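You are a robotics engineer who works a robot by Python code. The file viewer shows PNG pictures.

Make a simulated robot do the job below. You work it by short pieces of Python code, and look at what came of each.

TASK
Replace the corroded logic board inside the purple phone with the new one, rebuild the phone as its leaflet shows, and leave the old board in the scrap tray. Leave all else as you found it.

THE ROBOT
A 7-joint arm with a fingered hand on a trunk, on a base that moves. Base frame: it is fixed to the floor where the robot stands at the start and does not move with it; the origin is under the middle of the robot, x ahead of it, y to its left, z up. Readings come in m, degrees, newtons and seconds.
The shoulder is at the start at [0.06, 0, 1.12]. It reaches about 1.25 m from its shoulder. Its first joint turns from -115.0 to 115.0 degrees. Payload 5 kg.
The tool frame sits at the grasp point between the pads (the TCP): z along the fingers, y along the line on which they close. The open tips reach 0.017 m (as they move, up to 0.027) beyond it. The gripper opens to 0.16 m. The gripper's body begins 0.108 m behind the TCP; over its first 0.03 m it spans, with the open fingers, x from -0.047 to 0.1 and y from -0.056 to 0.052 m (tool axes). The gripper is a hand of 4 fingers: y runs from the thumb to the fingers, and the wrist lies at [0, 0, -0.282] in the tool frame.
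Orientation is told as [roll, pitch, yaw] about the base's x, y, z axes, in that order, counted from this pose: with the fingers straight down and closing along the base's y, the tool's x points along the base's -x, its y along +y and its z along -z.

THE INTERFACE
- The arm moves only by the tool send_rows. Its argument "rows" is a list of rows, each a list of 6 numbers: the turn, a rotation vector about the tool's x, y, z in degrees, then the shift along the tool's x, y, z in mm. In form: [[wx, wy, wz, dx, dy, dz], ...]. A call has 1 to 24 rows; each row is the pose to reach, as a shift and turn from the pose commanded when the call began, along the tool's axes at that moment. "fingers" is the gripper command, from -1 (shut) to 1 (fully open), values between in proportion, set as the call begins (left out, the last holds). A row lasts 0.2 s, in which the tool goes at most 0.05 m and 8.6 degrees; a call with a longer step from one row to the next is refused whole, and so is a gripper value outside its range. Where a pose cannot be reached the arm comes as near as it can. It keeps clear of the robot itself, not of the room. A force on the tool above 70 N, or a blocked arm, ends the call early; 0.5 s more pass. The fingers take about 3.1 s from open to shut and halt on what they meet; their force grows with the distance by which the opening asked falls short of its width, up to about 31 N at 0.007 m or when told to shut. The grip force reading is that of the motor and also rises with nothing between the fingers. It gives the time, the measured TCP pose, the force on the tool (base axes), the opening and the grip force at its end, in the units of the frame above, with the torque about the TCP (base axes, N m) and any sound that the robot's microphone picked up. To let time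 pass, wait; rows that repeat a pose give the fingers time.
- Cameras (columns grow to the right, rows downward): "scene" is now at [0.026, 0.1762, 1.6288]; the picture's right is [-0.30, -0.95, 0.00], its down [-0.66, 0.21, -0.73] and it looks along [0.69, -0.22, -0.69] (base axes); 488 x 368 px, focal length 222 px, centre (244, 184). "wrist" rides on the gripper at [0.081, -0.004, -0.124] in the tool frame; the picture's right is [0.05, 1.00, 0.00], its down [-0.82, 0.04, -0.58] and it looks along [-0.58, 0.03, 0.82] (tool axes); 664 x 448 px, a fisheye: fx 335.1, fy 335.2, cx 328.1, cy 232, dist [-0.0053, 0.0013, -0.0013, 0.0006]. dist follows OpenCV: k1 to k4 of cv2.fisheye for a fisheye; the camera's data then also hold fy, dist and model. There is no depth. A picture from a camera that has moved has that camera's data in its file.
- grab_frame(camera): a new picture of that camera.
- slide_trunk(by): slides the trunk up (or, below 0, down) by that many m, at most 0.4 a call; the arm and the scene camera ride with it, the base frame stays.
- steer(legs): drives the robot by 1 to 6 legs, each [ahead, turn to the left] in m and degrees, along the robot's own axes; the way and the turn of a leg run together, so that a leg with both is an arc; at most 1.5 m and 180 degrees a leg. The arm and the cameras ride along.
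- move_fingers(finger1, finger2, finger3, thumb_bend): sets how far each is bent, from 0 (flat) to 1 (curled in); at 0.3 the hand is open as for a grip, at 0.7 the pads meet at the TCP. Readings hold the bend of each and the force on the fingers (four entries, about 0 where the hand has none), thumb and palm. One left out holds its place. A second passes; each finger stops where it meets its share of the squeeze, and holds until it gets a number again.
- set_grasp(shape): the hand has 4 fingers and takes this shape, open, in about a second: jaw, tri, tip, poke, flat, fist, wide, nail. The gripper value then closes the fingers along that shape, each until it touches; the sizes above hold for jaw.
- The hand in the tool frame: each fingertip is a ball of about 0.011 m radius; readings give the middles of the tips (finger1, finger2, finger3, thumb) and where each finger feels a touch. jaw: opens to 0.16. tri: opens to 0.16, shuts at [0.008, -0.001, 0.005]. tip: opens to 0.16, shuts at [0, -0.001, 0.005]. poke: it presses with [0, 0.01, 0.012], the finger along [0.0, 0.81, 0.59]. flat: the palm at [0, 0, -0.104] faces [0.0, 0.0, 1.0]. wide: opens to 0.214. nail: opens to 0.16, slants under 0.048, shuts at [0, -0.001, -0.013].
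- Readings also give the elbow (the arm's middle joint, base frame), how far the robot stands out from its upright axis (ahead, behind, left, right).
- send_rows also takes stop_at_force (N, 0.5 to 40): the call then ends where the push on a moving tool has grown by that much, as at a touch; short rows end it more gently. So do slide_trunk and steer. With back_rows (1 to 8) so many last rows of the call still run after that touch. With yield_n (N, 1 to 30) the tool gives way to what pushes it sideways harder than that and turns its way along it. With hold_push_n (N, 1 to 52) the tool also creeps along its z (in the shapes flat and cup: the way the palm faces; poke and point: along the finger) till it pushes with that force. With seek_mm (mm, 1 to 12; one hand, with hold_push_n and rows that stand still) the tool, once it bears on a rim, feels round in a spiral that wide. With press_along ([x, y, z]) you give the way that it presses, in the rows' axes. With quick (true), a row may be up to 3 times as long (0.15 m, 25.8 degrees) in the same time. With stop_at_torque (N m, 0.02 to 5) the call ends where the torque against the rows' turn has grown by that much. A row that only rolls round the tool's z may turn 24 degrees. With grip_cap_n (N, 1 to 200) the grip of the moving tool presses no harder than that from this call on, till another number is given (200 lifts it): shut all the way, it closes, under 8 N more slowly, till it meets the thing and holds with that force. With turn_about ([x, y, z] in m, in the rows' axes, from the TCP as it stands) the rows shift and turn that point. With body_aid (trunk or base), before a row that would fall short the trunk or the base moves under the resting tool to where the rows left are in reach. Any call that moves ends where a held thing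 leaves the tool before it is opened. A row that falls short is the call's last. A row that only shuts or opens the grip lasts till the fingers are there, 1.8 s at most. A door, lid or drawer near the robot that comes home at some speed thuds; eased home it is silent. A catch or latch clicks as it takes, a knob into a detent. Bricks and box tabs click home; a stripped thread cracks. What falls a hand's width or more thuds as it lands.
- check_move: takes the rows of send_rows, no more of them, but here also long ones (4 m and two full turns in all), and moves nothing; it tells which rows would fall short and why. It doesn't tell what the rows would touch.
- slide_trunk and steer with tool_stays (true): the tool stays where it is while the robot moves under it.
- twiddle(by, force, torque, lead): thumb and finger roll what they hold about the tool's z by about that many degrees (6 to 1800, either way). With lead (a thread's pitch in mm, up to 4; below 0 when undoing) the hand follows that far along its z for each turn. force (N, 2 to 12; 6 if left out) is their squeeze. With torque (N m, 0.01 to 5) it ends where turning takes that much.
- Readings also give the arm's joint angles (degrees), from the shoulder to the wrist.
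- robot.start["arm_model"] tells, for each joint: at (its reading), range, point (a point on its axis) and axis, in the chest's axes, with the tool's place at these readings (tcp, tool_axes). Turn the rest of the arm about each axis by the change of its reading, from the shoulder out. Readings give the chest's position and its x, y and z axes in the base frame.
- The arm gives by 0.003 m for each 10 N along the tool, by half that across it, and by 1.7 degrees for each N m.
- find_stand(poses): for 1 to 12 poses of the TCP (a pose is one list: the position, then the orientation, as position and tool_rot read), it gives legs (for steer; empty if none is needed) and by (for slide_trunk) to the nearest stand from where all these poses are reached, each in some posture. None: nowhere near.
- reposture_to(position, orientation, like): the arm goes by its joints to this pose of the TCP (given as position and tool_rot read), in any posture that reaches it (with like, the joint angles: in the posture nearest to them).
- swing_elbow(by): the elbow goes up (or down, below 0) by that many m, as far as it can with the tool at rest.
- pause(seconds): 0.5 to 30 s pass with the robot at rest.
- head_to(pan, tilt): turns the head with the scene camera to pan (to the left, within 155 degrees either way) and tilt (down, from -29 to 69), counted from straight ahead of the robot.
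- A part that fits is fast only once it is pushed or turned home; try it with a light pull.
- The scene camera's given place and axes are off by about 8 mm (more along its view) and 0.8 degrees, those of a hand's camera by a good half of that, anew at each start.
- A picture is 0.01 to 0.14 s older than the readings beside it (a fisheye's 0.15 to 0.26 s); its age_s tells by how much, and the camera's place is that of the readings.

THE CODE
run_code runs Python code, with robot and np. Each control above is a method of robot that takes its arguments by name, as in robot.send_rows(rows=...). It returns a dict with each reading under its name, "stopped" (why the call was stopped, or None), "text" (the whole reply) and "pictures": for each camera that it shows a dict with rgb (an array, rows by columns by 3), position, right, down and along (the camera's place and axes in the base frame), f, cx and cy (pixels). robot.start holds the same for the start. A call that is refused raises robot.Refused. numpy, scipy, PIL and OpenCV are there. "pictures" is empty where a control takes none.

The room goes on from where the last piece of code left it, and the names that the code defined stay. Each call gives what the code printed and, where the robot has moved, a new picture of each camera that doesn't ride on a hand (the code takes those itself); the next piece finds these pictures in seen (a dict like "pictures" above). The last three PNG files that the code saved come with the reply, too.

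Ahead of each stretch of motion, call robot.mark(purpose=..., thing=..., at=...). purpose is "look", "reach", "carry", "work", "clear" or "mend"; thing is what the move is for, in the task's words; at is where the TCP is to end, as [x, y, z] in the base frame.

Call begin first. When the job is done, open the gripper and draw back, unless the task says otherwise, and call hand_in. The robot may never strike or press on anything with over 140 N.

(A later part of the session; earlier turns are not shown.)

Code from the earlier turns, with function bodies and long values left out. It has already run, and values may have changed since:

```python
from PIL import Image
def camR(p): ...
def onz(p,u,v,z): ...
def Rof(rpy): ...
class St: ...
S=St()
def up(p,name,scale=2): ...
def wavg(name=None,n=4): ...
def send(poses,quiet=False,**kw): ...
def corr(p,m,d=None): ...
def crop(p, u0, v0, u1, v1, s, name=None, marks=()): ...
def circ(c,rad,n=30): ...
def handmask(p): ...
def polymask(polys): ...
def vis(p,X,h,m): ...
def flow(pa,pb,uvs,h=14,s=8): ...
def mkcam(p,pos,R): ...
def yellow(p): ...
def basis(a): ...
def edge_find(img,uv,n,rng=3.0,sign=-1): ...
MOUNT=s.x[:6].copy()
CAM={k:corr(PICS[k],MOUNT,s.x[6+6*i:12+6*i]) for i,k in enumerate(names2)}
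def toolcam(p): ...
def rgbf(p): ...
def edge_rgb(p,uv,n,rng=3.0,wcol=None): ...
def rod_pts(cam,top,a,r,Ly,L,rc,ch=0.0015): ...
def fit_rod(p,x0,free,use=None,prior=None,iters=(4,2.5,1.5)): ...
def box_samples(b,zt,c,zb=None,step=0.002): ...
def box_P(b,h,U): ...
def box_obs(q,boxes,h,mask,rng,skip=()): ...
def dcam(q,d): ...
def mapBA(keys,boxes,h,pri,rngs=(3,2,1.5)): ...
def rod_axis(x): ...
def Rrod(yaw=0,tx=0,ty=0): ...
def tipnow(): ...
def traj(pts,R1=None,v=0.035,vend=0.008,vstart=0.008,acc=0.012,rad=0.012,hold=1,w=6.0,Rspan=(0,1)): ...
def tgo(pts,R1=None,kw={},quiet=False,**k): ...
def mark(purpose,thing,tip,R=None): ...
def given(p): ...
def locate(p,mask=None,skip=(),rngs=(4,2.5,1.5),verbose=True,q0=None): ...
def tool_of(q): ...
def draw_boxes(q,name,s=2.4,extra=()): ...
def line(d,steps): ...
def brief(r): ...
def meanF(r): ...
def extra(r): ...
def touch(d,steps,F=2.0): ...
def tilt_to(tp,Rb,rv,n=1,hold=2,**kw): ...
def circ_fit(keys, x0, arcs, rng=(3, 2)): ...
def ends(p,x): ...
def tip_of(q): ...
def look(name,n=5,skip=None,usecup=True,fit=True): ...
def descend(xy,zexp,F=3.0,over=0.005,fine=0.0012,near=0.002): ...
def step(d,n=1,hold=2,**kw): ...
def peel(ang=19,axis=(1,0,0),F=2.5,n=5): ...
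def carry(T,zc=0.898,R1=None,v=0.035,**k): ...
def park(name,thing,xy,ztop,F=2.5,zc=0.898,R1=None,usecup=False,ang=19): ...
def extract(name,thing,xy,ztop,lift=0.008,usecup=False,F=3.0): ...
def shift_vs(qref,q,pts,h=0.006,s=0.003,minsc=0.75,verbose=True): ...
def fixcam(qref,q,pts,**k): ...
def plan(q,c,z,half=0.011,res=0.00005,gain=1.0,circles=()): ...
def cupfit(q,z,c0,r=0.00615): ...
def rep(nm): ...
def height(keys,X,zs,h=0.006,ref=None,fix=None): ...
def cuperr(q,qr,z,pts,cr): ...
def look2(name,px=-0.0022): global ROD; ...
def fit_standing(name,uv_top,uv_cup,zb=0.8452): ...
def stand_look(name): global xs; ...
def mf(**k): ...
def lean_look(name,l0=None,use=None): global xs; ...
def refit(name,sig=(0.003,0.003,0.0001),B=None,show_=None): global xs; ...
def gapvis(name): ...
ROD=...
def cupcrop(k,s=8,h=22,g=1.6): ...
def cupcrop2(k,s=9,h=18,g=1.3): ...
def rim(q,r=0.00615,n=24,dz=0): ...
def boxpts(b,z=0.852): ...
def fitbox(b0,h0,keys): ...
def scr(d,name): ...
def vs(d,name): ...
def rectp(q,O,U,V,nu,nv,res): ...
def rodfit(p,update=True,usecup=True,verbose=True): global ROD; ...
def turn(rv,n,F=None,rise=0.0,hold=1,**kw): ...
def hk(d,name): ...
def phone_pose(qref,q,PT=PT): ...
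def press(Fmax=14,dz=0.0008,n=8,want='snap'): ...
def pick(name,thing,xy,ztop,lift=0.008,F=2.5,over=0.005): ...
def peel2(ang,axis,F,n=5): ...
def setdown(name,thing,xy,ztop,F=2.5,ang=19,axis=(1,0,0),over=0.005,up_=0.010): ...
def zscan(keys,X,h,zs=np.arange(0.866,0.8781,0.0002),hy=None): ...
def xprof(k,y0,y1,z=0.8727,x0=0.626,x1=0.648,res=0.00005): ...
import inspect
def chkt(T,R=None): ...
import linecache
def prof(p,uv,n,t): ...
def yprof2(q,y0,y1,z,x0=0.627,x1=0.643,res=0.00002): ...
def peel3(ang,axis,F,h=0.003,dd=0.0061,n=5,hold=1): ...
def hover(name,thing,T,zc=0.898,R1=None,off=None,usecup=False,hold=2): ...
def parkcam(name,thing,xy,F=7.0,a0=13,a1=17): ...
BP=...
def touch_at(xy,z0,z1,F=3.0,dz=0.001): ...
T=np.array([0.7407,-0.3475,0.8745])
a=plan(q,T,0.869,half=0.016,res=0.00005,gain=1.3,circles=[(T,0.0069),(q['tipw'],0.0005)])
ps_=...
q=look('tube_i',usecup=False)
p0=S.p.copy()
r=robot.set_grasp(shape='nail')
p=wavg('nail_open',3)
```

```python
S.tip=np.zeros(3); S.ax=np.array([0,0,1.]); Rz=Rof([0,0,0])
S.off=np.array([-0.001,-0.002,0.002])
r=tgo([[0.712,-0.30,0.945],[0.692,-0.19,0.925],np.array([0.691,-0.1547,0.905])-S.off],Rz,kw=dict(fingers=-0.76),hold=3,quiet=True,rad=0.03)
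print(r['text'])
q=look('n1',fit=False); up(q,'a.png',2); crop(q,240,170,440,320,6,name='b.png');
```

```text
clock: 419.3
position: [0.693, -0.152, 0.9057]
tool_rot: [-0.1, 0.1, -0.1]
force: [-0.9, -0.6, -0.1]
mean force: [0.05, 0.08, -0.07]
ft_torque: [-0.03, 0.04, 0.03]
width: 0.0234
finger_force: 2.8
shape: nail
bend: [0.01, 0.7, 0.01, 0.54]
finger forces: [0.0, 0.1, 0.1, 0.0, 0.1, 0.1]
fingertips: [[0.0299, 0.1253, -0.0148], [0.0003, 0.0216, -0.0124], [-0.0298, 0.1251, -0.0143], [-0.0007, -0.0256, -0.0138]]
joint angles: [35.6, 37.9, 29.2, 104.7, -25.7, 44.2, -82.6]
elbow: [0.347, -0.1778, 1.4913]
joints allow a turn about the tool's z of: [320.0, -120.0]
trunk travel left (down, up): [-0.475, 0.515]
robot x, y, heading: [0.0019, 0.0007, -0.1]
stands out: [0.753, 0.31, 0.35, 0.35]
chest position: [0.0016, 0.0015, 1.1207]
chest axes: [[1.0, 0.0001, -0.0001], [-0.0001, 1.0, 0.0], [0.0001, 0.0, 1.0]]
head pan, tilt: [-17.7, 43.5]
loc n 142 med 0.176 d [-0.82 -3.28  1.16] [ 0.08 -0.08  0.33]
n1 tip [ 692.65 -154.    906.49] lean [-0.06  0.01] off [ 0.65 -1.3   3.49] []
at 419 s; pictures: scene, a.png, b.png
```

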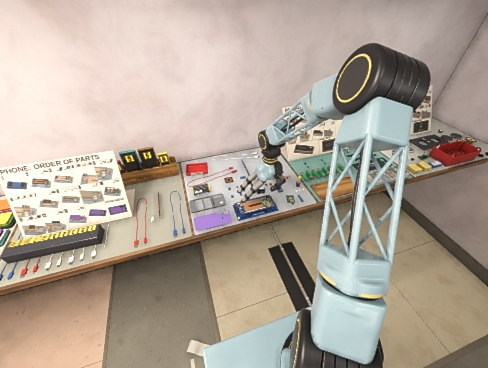

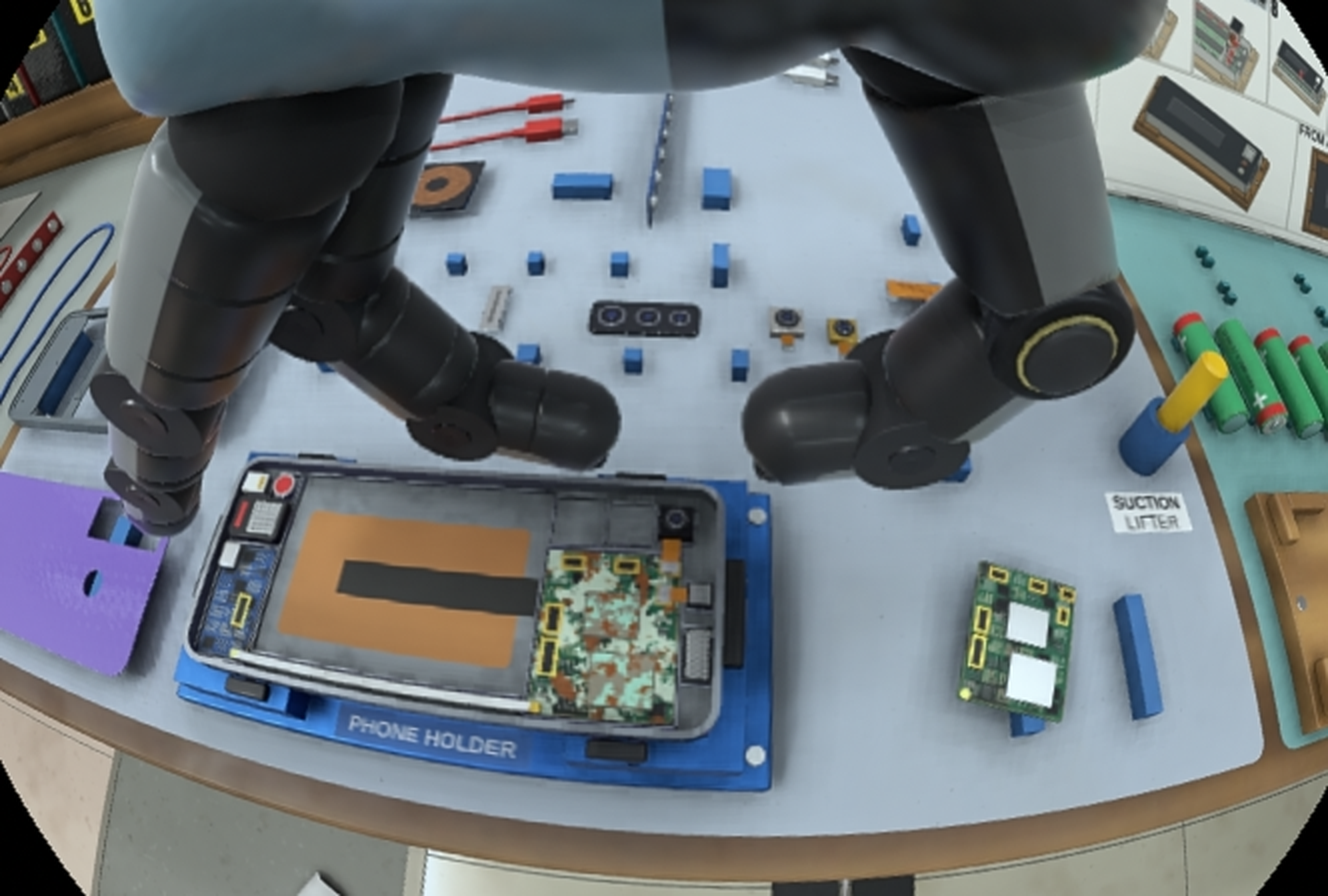

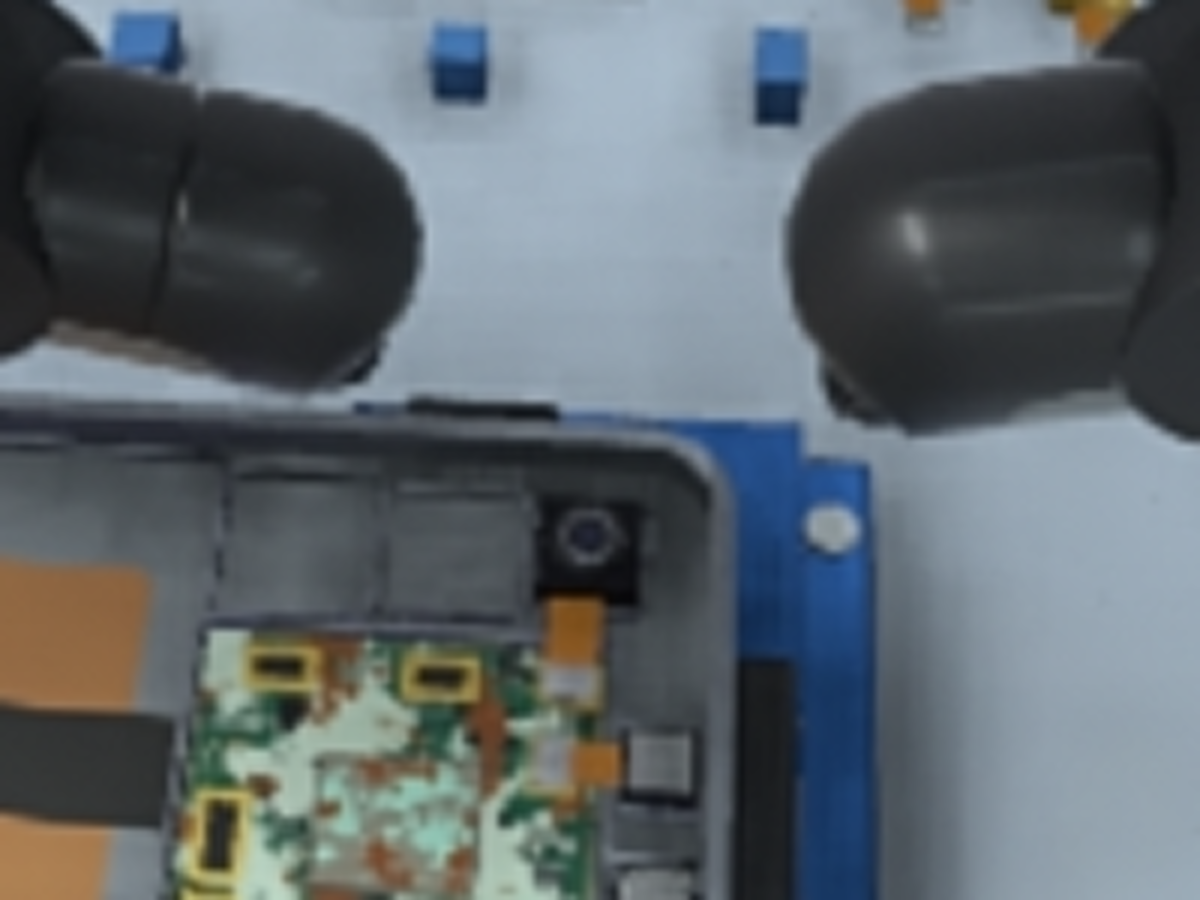

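```python
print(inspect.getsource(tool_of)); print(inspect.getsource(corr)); print(MOUNT); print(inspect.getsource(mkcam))
def toolcam(q):
    P,R=tool_of(q); return mkcam(q,R.T@(q['position']-P),R.T@camR(q))
tc=toolcam(q); print(tc['position'])
def sph(c,r,cam,n=60):
    c=np.array(c,float); v=c-cam['position']; d=np.linalg.norm(v); v/=d; e1,e2=basis(v); rr=r*np.sqrt(1-(r/d)**2); cc=c-v*r*r/d
    th=np.linspace(0,2*np.pi,n,endpoint=False); return cc+rr*(np.outer(np.cos(th),e1)+np.outer(np.sin(th),e2))
ft=np.array(r['fingertips'])
p6=wavg('n1b',10); tc['rgb']=np.clip(p6['rgb'].astype(float)*1.8,0,255).astype(np.uint8)
a=crop(tc,270,185,325,245,14,marks=[sph(ft[1],0.011,tc)]); b=crop(tc,360,185,415,245,14,marks=[sph(ft[3],0.012,tc)])
Image.fromarray(np.hstack([a,b])).save('a.png')
```

```text
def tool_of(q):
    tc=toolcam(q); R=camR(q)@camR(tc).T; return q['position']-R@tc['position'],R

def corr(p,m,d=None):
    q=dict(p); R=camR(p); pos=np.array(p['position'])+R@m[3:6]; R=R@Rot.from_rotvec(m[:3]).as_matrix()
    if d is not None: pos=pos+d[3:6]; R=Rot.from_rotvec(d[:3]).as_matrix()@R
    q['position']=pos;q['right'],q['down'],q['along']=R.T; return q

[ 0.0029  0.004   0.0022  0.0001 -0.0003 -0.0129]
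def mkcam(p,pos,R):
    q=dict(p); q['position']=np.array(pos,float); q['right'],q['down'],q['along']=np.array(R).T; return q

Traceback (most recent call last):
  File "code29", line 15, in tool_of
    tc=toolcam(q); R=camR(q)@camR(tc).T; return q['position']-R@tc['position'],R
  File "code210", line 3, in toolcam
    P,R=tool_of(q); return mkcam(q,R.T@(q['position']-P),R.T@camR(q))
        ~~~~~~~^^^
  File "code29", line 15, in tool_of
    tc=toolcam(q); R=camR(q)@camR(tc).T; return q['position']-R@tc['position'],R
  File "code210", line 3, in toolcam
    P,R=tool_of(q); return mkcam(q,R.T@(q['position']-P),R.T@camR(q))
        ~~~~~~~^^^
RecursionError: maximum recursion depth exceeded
at 419 s; pictures: none, as the robot has not moved
```

```python
src=None
for k in list(linecache.cache.keys()):
    if k.startswith('code') and int(k[4:])<200:
        L=linecache.getlines(k)
        for i,l in enumerate(L):
            if l.startswith('def toolcam('):
                j=i+1
                while j<len(L) and L[j].startswith(' '): j+=1
                print(k,''.join(L[i:j])); 
                if src is None or int(k[4:])>src[0]: src=(int(k[4:]),''.join(L[i:j]))
exec(src[1],globals())
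import types
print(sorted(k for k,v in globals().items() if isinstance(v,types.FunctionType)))
tc=toolcam(q); print(tc['position'])
def sphpts(c,r,cam,n=60):
    c=np.array(c,float); v=c-cam['position']; d=np.linalg.norm(v); v/=d; e1,e2=basis(v); rr=r*np.sqrt(1-(r/d)**2); cc=c-v*r*r/d
    th=np.linspace(0,2*np.pi,n,endpoint=False); return cc+rr*(np.outer(np.cos(th),e1)+np.outer(np.sin(th),e2))
ft=np.array(r['fingertips'])
p6=wavg('n1b',10); tc['rgb']=np.clip(p6['rgb'].astype(float)*1.8,0,255).astype(np.uint8)
a=crop(tc,270,185,325,245,14,marks=[sphpts(ft[1],0.011,tc)]); b=crop(tc,360,185,415,245,14,marks=[sphpts(ft[3],0.012,tc)])
Image.fromarray(np.hstack([a,b])).save('a.png')
```

```text
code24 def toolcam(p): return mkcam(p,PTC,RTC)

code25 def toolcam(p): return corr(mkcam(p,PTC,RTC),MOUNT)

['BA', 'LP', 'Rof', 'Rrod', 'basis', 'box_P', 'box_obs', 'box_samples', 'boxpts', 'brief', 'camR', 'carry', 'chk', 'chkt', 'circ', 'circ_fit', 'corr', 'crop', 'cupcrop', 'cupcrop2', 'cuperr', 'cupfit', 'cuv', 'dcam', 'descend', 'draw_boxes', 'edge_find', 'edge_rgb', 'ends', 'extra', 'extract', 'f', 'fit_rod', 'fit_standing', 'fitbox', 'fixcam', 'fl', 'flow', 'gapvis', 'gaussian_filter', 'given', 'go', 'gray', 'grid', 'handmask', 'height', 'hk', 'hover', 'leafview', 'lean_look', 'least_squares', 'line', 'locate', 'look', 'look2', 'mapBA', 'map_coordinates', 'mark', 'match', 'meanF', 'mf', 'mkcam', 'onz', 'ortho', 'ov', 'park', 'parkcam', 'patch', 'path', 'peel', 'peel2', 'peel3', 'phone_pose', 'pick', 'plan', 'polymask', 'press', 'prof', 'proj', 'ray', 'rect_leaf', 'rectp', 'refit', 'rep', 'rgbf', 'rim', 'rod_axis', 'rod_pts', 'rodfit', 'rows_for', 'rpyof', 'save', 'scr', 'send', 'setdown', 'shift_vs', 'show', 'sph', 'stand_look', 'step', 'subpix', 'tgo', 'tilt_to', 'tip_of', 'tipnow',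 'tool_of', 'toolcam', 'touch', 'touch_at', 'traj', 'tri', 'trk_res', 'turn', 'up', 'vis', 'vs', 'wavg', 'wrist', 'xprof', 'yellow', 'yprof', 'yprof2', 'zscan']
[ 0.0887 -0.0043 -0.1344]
at 419 s; pictures: a.png
```

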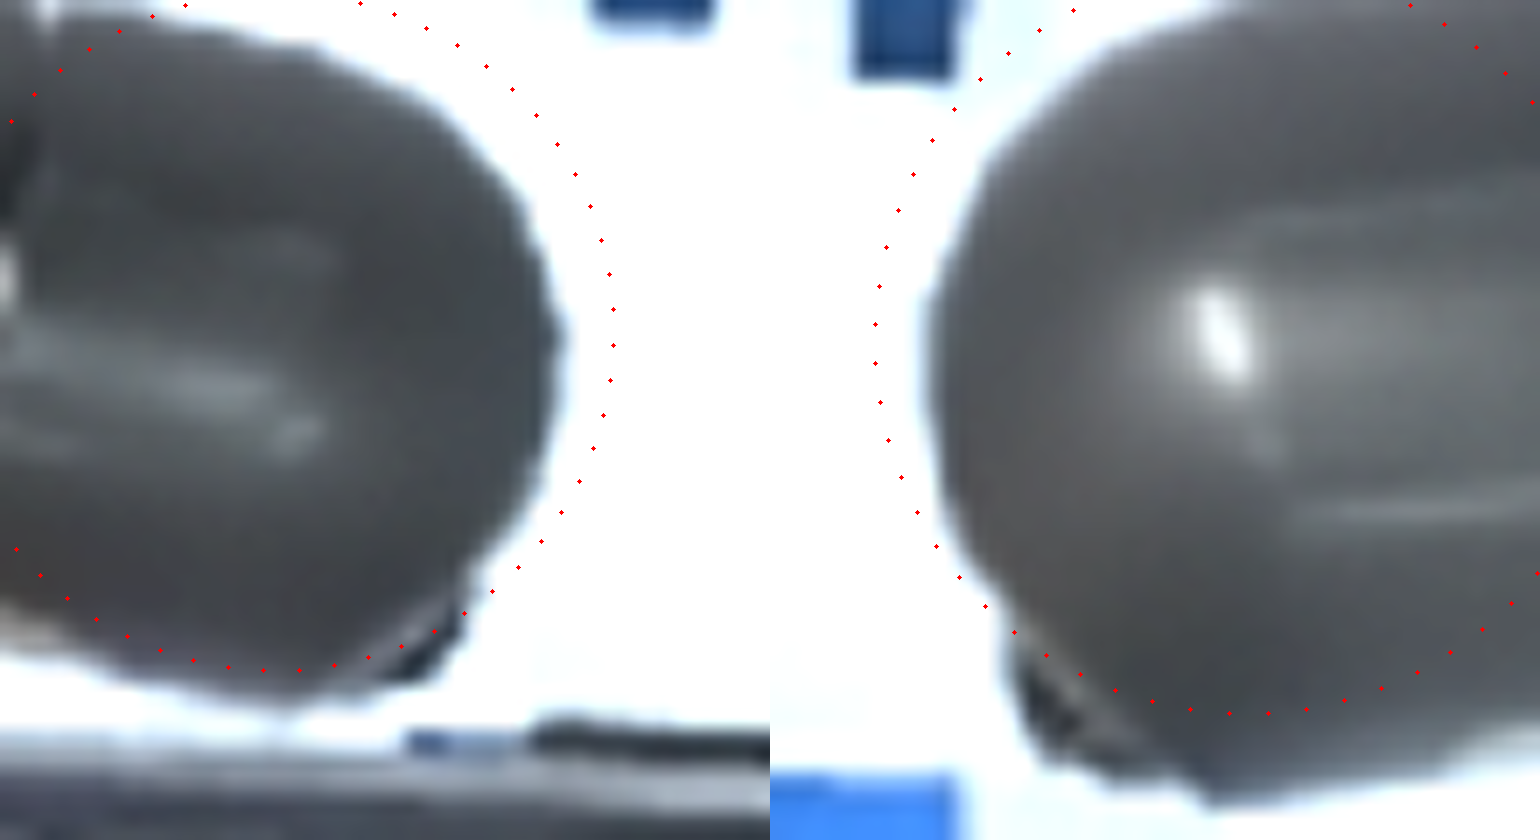

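```python
def tz(cam,u,v,z): return onz(cam,663-u,447-v,z)
print(tz(tc,310.2,211.4,-0.0124),tz(tc,371.3,212.5,-0.0138))
print('nail corners',tz(tc,270+455/14,185+655/14,-0.001),tz(tc,360+(1015-770)/14,185+720/14,-0.001))
S.tip=np.array([0.0016,-0.0008,0.0]); 
q=CAM['n1']; print(tip_of(q)[0]-tipnow())
S.off=np.array([0.0,-0.0013,0.0025])
mark('reach','black rear camera',[0.691,-0.1547,0.874])
r=tgo([np.array([0.691,-0.1547,0.881])-S.off],Rz,kw=dict(fingers=-0.88),hold=3,quiet=True,v=0.012)
print(r['width'],r['fingertips'],r['force'])
q=look('n2',fit=False); crop(q,260,170,420,290,8,name='b.png');
```

```text
[ 0.0016  0.0118 -0.0124] [ 0.0019 -0.0155 -0.0138]
nail corners [ 0.0055  0.0159 -0.001 ] [ 0.0063 -0.0195 -0.001 ]
[ 0.0007 -0.0013  0.0035]
0.0096 [[0.03, 0.1234, -0.0132], [-0.0007, 0.0156, -0.0115], [-0.03, 0.1221, -0.0126], [0.0005, -0.0176, -0.0136]] [-1.3, 0.0, 0.1]
loc n 149 med 0.139 d [ 0.55 -0.18  2.64] [ 0.04 -0.02  0.14]
n2 tip [ 690.66 -154.08  881.29] lean [-0.18 -0.05] off [-0.34 -0.68  2.79] []
at 421 s; pictures: scene, b.png
```

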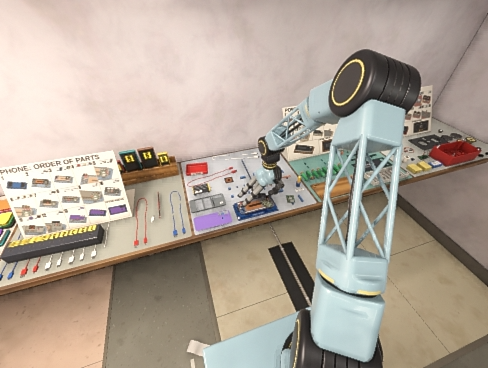

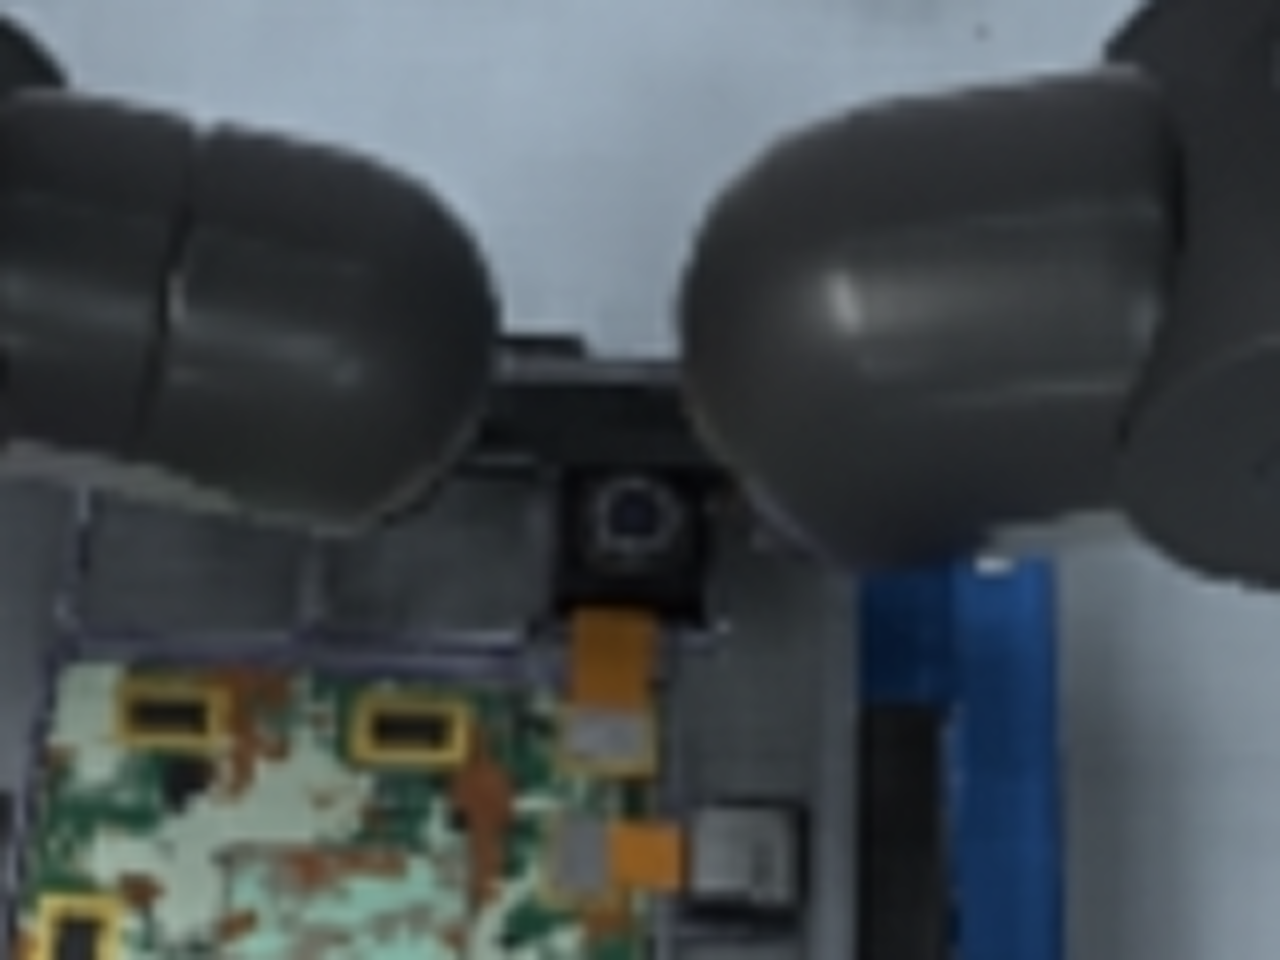

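```python
mark('work','black rear camera',[0.691,-0.1547,0.885])
r=descend((0.6910,-0.1545),0.8735,F=2.5,over=0.005,fine=0.001)
print(r['text'])
q=look('n3',fit=False); q['rgb']=np.clip(q['rgb']*1.5,0,255).astype(np.uint8); crop(q,280,190,400,280,10,name='b.png');
```

```text
descend: stopped in row 9:  of 9 tip [ 691.3 -153.8  868.6] F [-0.2, -0.1, 2.0] 0.2 []
clock: 423.5
position: [0.6936, -0.1528, 0.8686]
tool_rot: [-0.2, 0.1, -0.1]
force: [-0.2, -0.1, 2.0]
ft_torque: [-0.03, -0.01, -0.01]
width: 0.0096
finger_force: 0.2
shape: nail
bend: [0.02, 0.72, 0.03, 0.59]
finger forces: [0.1, 0.0, 0.0, 0.0, 1.8, 0.0]
fingertips: [[0.03, 0.1234, -0.0132], [-0.0007, 0.0156, -0.0115], [-0.03, 0.1221, -0.0126], [0.0002, -0.0168, -0.0144]]
touch: [-, -, -, [0.0004, -0.015, -0.0015]]
joint angles: [34.2, 40.7, 27.3, 105.1, -27.5, 41.0, -81.3]
elbow: [0.3601, -0.181, 1.4764]
joints allow a turn about the tool's z of: [320.0, -120.0]
trunk travel left (down, up): [-0.475, 0.515]
robot x, y, heading: [0.0019, 0.0007, -0.1]
stands out: [0.754, 0.31, 0.35, 0.35]
chest position: [0.0015, 0.0015, 1.1207]
chest axes: [[1.0, 0.0, 0.0], [0.0, 1.0, 0.0], [0.0, 0.0, 1.0]]
head pan, tilt: [-17.7, 43.5]
stopped in row 9: the force on the tool changed by as much as was asked; the commanded pose now lies on the row's line, as far along as the tool got
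loc n 156 med 0.172 d [ 0.12 -0.79  1.63] [-0.11 -0.13  0.27]
n3 tip [ 691.16 -155.12  870.4 ] lean [-0.03 -0.17] off [-0.17 -1.3   1.8 ] ['touch: [-, -, -, [0.0004, -0.015, -0.0015]]']
at 423 s; pictures: scene, b.png
```

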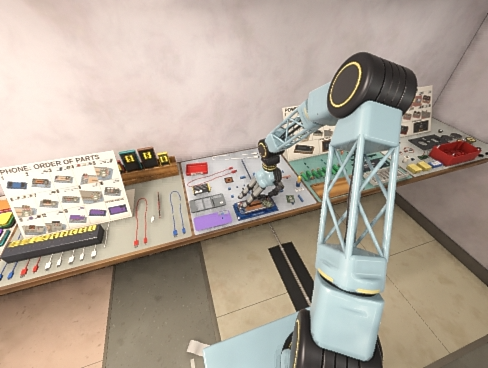

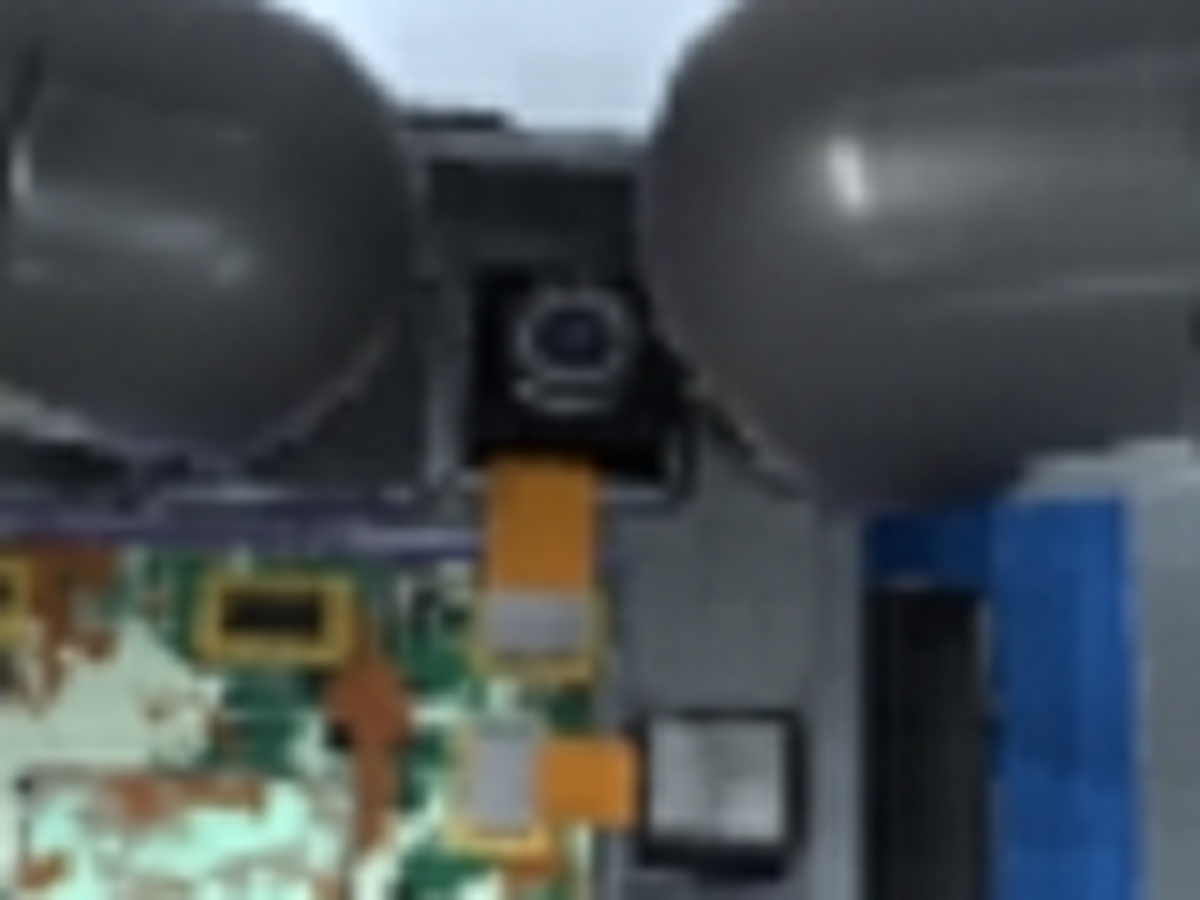

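```python
r=send([(S.p.copy(),S.R)]*4,fingers=-1,grip_cap_n=14,hold_push_n=2.5,quiet=True)
def hand(r): print('pos',r['position'],'F',r['force'],'w',r['width'],'grip',r['finger_force'],'ff',r['finger forces'],'tips',r['fingertips'][1],r['fingertips'][3],[l for l in r['text'].split('\n') if l.startswith(('touch','heard'))],r['stopped'])
hand(r)
q=look('n4',fit=False); q['rgb']=np.clip(q['rgb']*1.5,0,255).astype(np.uint8); crop(q,280,190,400,280,10,name='b.png');
```

```text
pos [0.6938, -0.1516, 0.8682] F [-0.1, 2.6, 3.1] w 0.0002 grip 14.4 ff [3.4, 0.1, 0.1, 0.0, 0.0, 0.0] tips [0.0005, 0.0071, -0.013] [-0.0001, -0.0109, -0.0157] ['touch: [[0.0296, 0.1125, 0.0045], -, -, -]', 'heard: pop'] None
loc n 167 med 0.162 d [ 0.37 -0.61  0.7 ] [-0.02 -0.14  0.15]
n4 tip [ 691.39 -153.88  870.63] lean [-0.14  0.29] off [-0.81 -1.48  2.43] ['touch: [[0.0296, 0.1125, 0.0045], -, -, -]']
at 425 s; pictures: scene, b.png
```

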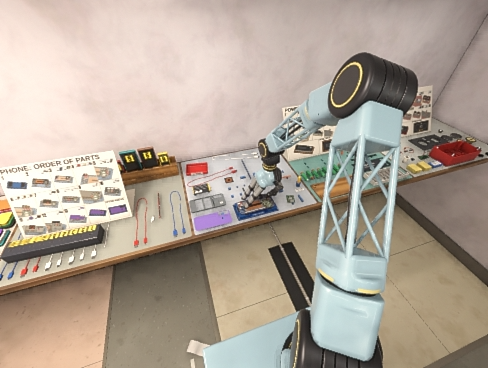

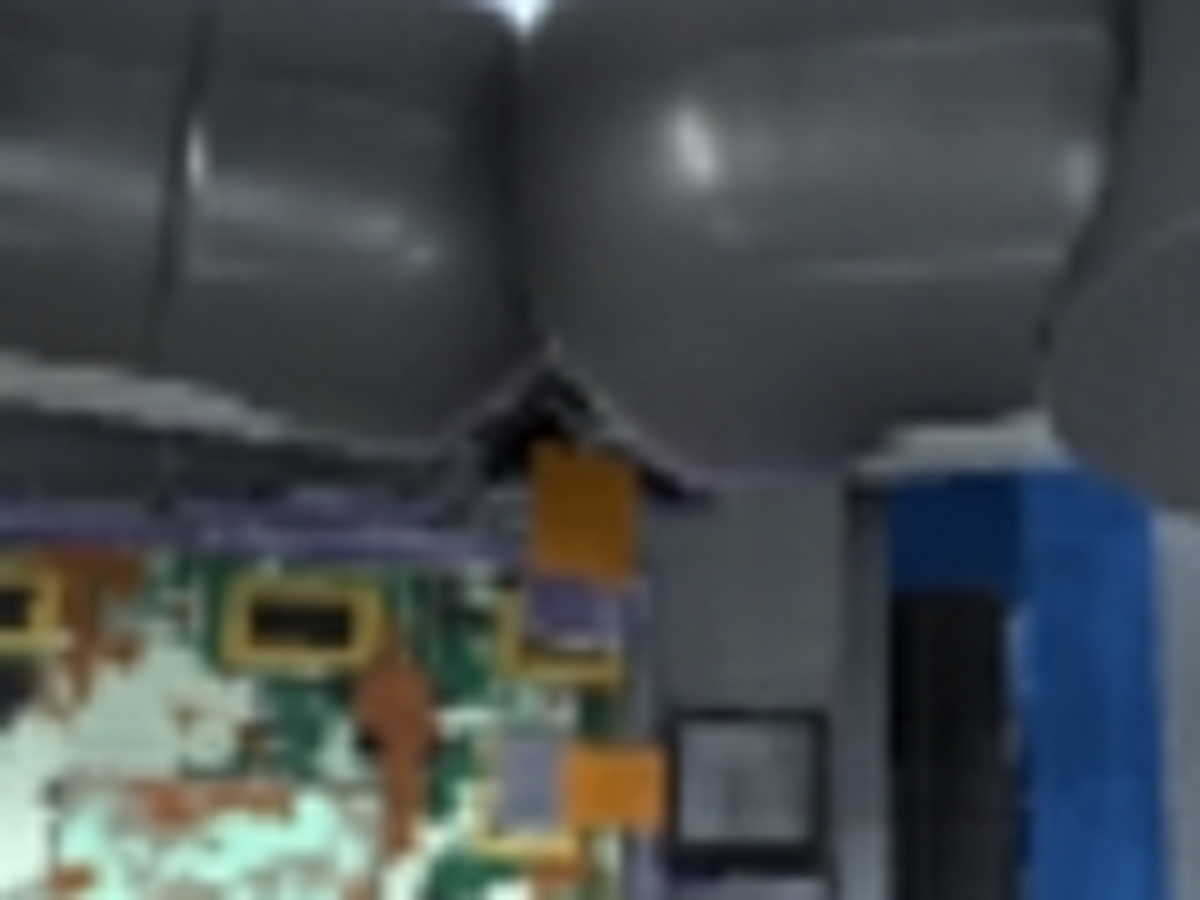

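```python
r=step([0,0,0.006],2,2); hand(r)
q=look('n5',fit=False); q['rgb']=np.clip(q['rgb']*1.5,0,255).astype(np.uint8); crop(q,280,190,400,280,10,name='b.png');
```

```text
tip [ 692.2 -152.4  874.2] F [0.16 0.03 0.04] Tq [0.09, 0.01, 0.02] grip 13.9 []
pos [0.6931, -0.1519, 0.8745] F [-0.1, 0.8, 0.5] w 0.0002 grip 13.9 ff [0.8, 0.0, 0.1, 0.0, 0.0, 0.0] tips [0.0005, 0.0071, -0.013] [-0.0001, -0.0109, -0.0157] ['touch: [[0.0302, 0.1074, 0.0093], -, -, -]'] None
loc n 164 med 0.181 d [ 0.89 -1.43  2.01] [0.08 0.02 0.03]
n5 tip [ 690.93 -155.    875.74] lean [-0.21  0.18] off [-1.27 -2.6   1.54] ['touch: [[0.0302, 0.1074, 0.0093], -, -, -]']
at 426 s; pictures: scene, b.png
```

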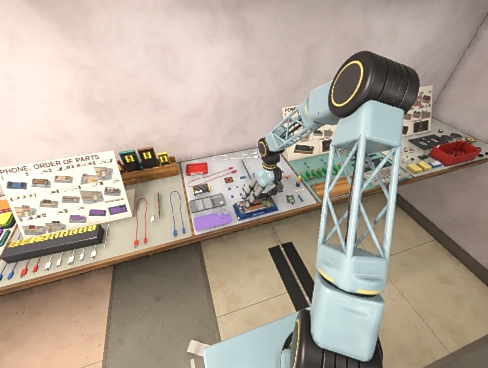

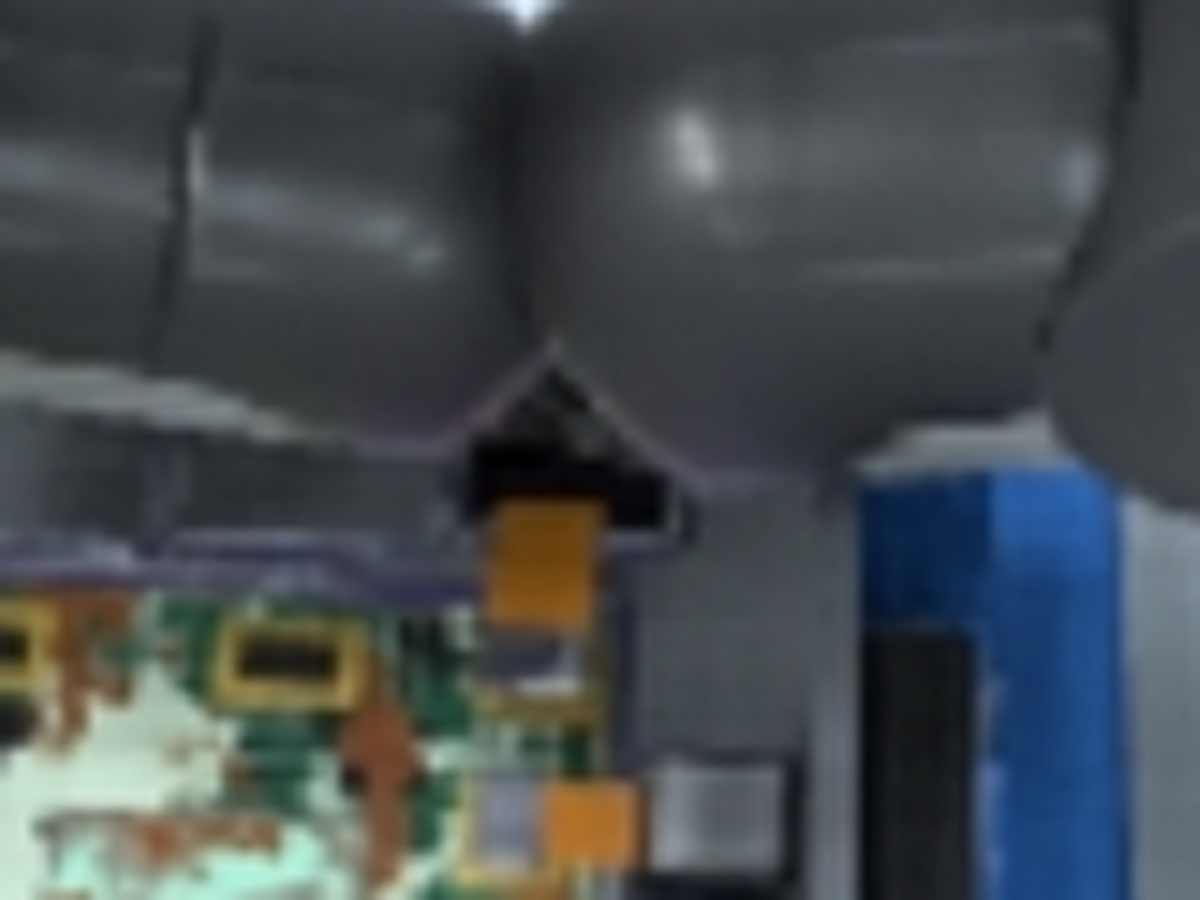

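```python
print(S.last['bend'],S.last['fingertips'])
mark('mend','black rear camera',[0.691,-0.1547,0.874])
r=send([(S.p+[0,0,0.002],S.R)]*4,fingers=-0.86,quiet=True); hand(r); print(r['bend'],r['fingertips'])
q=look('n6',fit=False); q2=fixcam(CAM['n2'],q,BP[1:]); 
a=plan(CAM['n2'],(0.686,-0.1547),0.8733,half=0.014,res=0.00004,gain=1.8); b=plan(q2,(0.686,-0.1547),0.8733,half=0.014,res=0.00004,gain=1.8)
Image.fromarray(np.hstack([a,b])).save('a.png')
for X in [(0.6912,-0.1547,0.8747,0.003),(0.6768,-0.1537,0.8714,0.0025),(0.682,-0.1537,0.8714,0.003)]: shift_vs(CAM['n2'],q2,[X])
print(CAM['n2']['position'],q2['position'])
```

```text
[0.15, 0.76, 0.19, 0.88] [[0.0298, 0.1072, -0.0013], [0.0005, 0.0071, -0.013], [-0.0304, 0.1026, 0.0022], [-0.0001, -0.0109, -0.0157]]
pos [0.6932, -0.1528, 0.8763] F [0.3, -0.3, 0.1] w 0.0105 grip 0.0 ff [0.1, 0.1, 0.0, 0.0, 0.0, 0.1] tips [-0.0008, 0.0166, -0.0119] [-0.0002, -0.0183, -0.0145] [] None
[0.02, 0.72, 0.02, 0.58] [[0.0305, 0.1224, -0.0127], [-0.0008, 0.0166, -0.0119], [-0.0301, 0.1254, -0.0147], [-0.0002, -0.0183, -0.0145]]
loc n 160 med 0.179 d [-0.81 -2.74  0.27] [ 0.08 -0.16  0.3 ]
n6 tip [ 690.86 -154.91  877.43] lean [ 0.02 -0.05] off [-1.34 -2.51  1.23] []
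    [ 691.2 -154.7  874.7] [0.63 0.05] 0.81
    [ 676.8 -153.7  871.4] [0.38 0.12] 0.73
    [ 682.  -153.7  871.4] [0.32 0.32] 0.94
[ 0.604  -0.1575  1.016 ] [ 0.6042 -0.1582  1.0118]
at 427 s; pictures: scene, a.png
```

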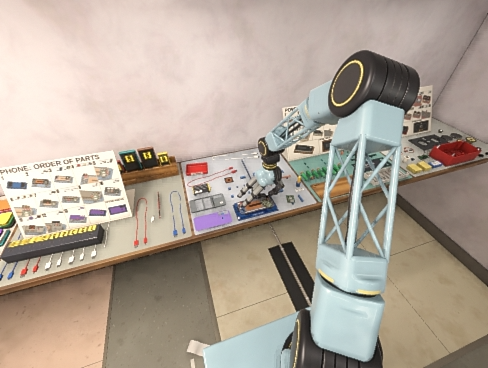

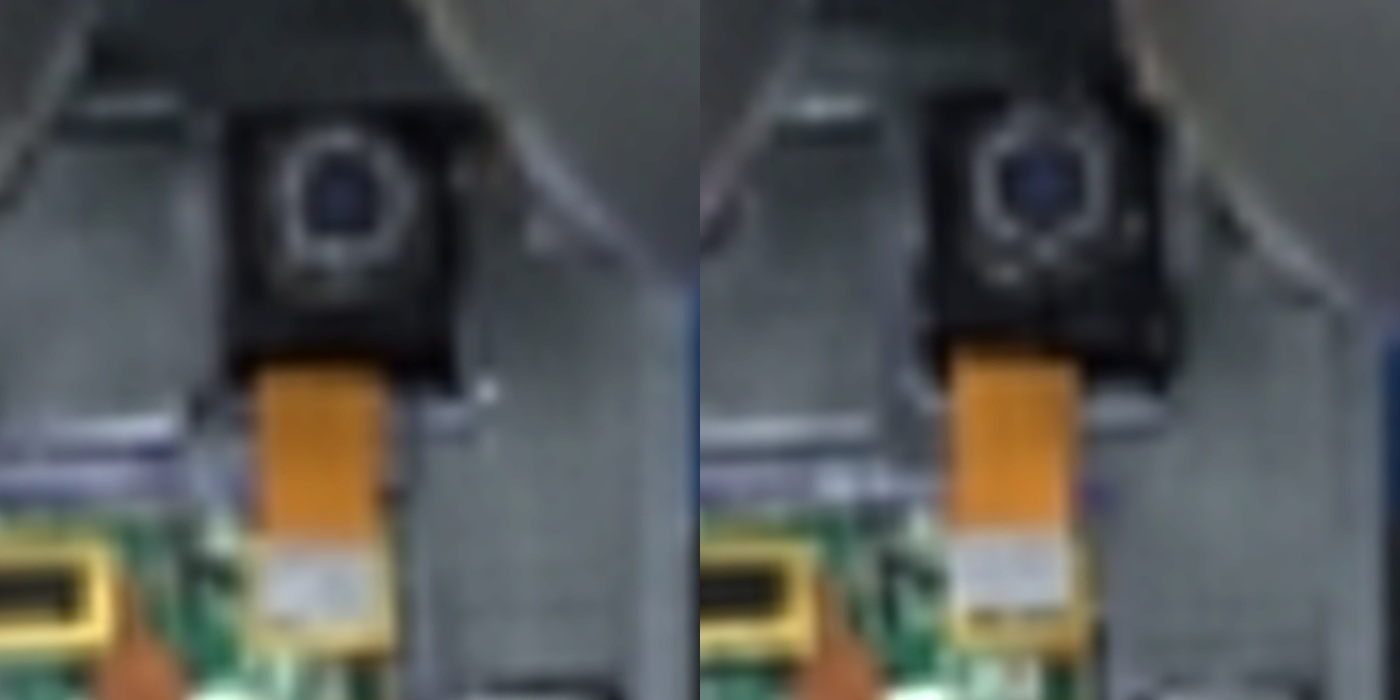

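```python
r=send([(S.p+[0,0,-0.0005],S.R)]*3,fingers=-0.94,quiet=True); hand(r)
q=look('n7',fit=False); q['rgb']=np.clip(q['rgb']*1.5,0,255).astype(np.uint8)
tc=toolcam(q)
crop(q,280,190,400,280,10,name='b.png',marks=[[[0.6912,-0.1547+d,0.8742] for d in (-0.0048,0.0048)],[[0.6912,-0.1547+d,q['tipw'][2]+0.0026] for d in (-0.0048,0,0.0048)]]);
```

```text
pos [0.6932, -0.1528, 0.8763] F [0.3, -0.3, 0.3] w 0.0046 grip 0.1 ff [0.0, 0.1, 0.1, 0.0, 0.0, 0.1] tips [0.0001, 0.0126, -0.0117] [-0.0003, -0.0145, -0.0142] [] None
loc n 163 med 0.184 d [-0.64 -2.72  0.36] [ 0.08 -0.14  0.24]
n7 tip [ 690.97 -155.    877.49] lean [-0.   -0.06] off [-1.23 -2.6   1.79] []
at 429 s; pictures: scene, b.png
```

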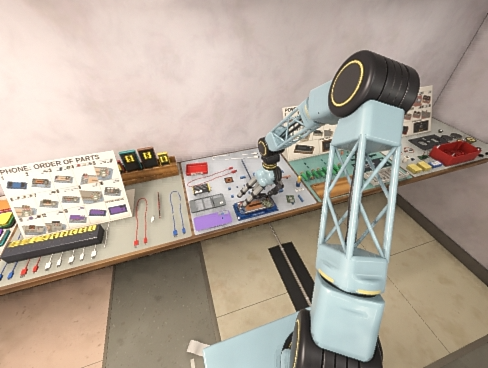

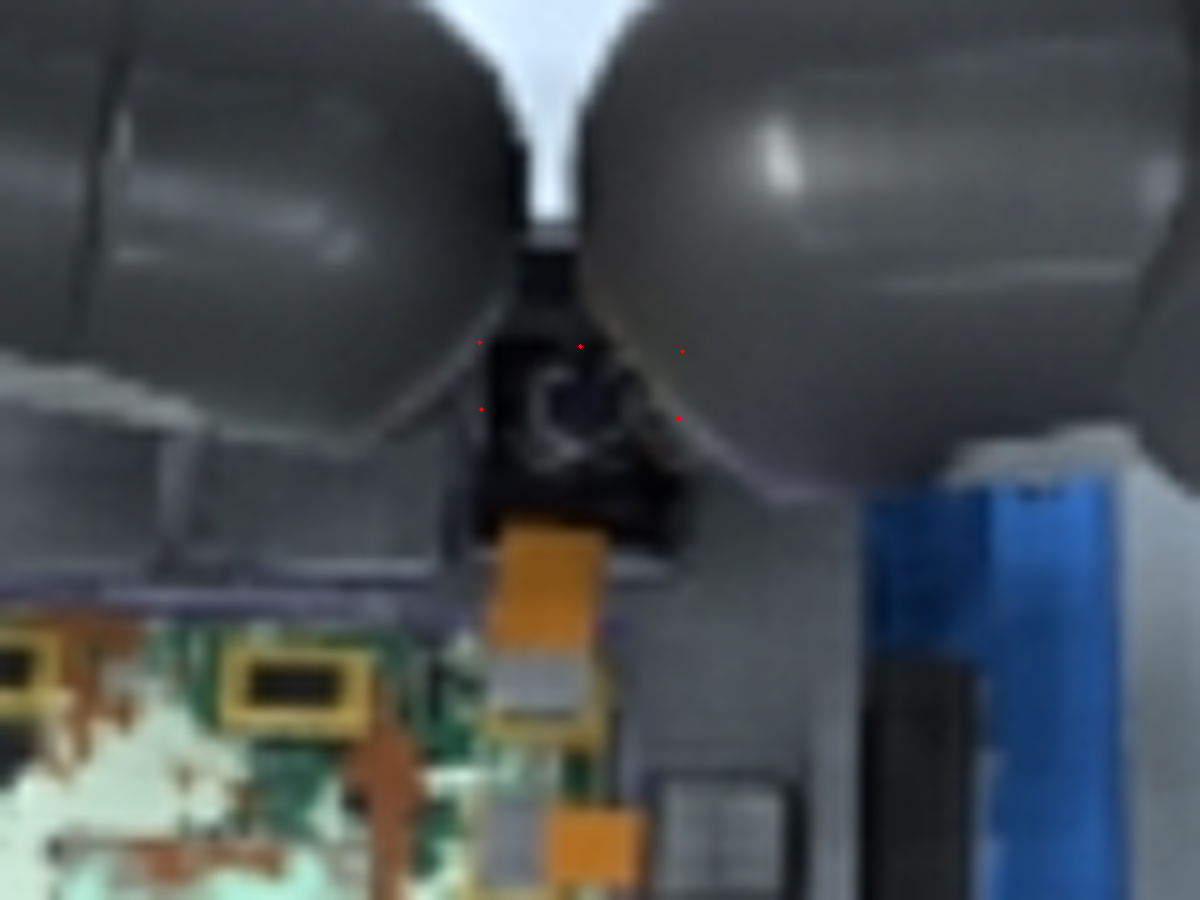

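```python
S.tip=np.array([0.0016,0.0005,0.0])
r=send([(S.p+[0.0002,-0.001,0],S.R)]*3,fingers=-0.895,quiet=True); hand(r)
ps_=line([0,0,-0.010],[1]*10)
pz=ps_[-1][0].copy()
r=send(ps_,stop_at_force=2.5,quiet=True); hand(r)
if r['stopped']: S.p[:2]=pz[:2]
q=look('n8',fit=False); q['rgb']=np.clip(q['rgb']*1.5,0,255).astype(np.uint8)
crop(q,280,190,400,280,10,name='b.png',marks=[[[0.6912,-0.1547+d,0.8742] for d in (-0.0048,0.0048)]]);
```

```text
pos [0.6933, -0.1538, 0.8744] F [-0.3, 0.1, 0.0] w 0.0076 grip 0.0 ff [0.0, 0.0, 0.1, 0.0, 0.0, 0.1] tips [0.0004, 0.0141, -0.0126] [-0.0001, -0.0162, -0.0146] [] None
pos [0.6933, -0.1538, 0.868] F [0.0, -0.4, 0.9] w 0.0082 grip 0.1 ff [0.0, 0.0, 0.0, 0.0, 2.3, 0.0] tips [0.0004, 0.0141, -0.0126] [-0.0001, -0.0162, -0.0146] ['touch: [-, -, -, [0.0002, -0.0145, -0.0016]]'] stopped in row 10: the force on the tool changed by as much as was asked; the commanded pose now lies on the row's line, as far along as the tool got
loc n 164 med 0.174 d [-0.43 -0.67  0.8 ] [-0.05 -0.12  0.23]
n8 tip [ 691.07 -155.25  870.22] lean [-0.06 -0.15] off [-1.33 -3.15  2.22] ['touch: [-, -, -, [0.0002, -0.0145, -0.0016]]']
at 432 s; pictures: scene, b.png
```

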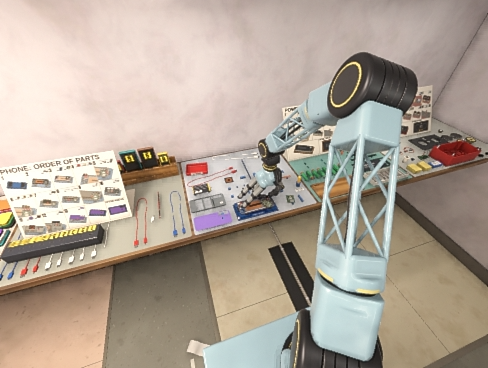

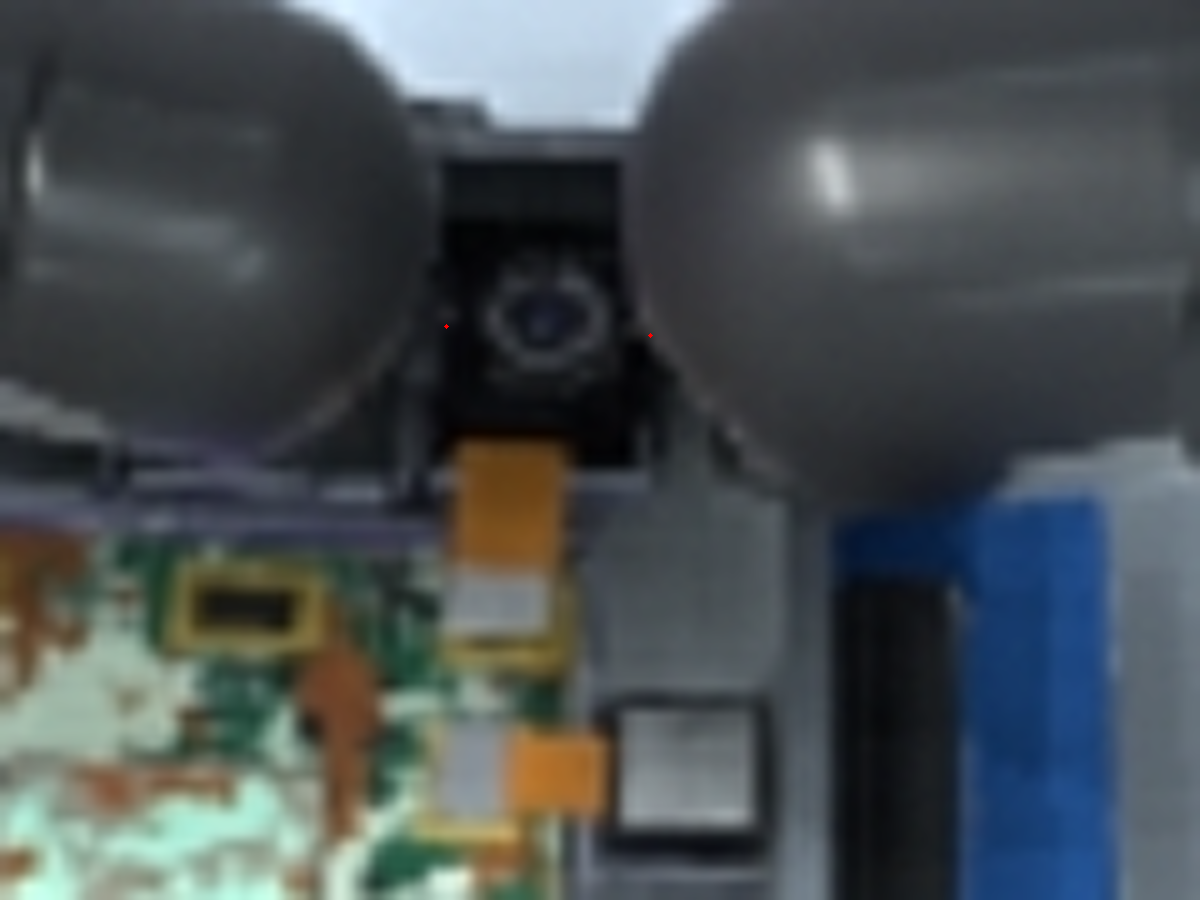

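```python
pp=S.p+[0,0,-0.0016]
r=send([(pp,S.R)]*7,fingers=-1,grip_cap_n=6,quiet=True); hand(r); print(r['bend'])
q=look('n9',fit=False); q['rgb']=np.clip(q['rgb']*1.5,0,255).astype(np.uint8)
crop(q,280,190,400,280,10,name='b.png');
```

```text
pos [0.6942, -0.1543, 0.8681] F [-0.5, 1.6, 5.0] w 0.0023 grip 5.9 ff [3.1, 4.2, 0.0, 0.0, 6.3, 0.0] tips [0.0005, 0.0107, -0.0109] [0.0003, -0.0137, -0.016] ['touch: [[0.0303, 0.1118, 0.0043], [0.0, 0.0042, -0.0016], -, [-0.0001, -0.0066, -0.0025]]'] None
[0.13, 0.74, 0.21, 0.87]
loc n 167 med 0.178 d [-1.04 -0.76  0.01] [-0.24 -0.2   0.3 ]
n9 tip [ 691.61 -154.43  870.04] lean [-0.08  0.16] off [-0.79 -2.33  3.64] ['touch: [[0.0303, 0.1118, 0.0043], [0.0, 0.0042, -0.0016], -, [-0.0001, -0.0066, -0.0025]]']
at 434 s; pictures: scene, b.png
```

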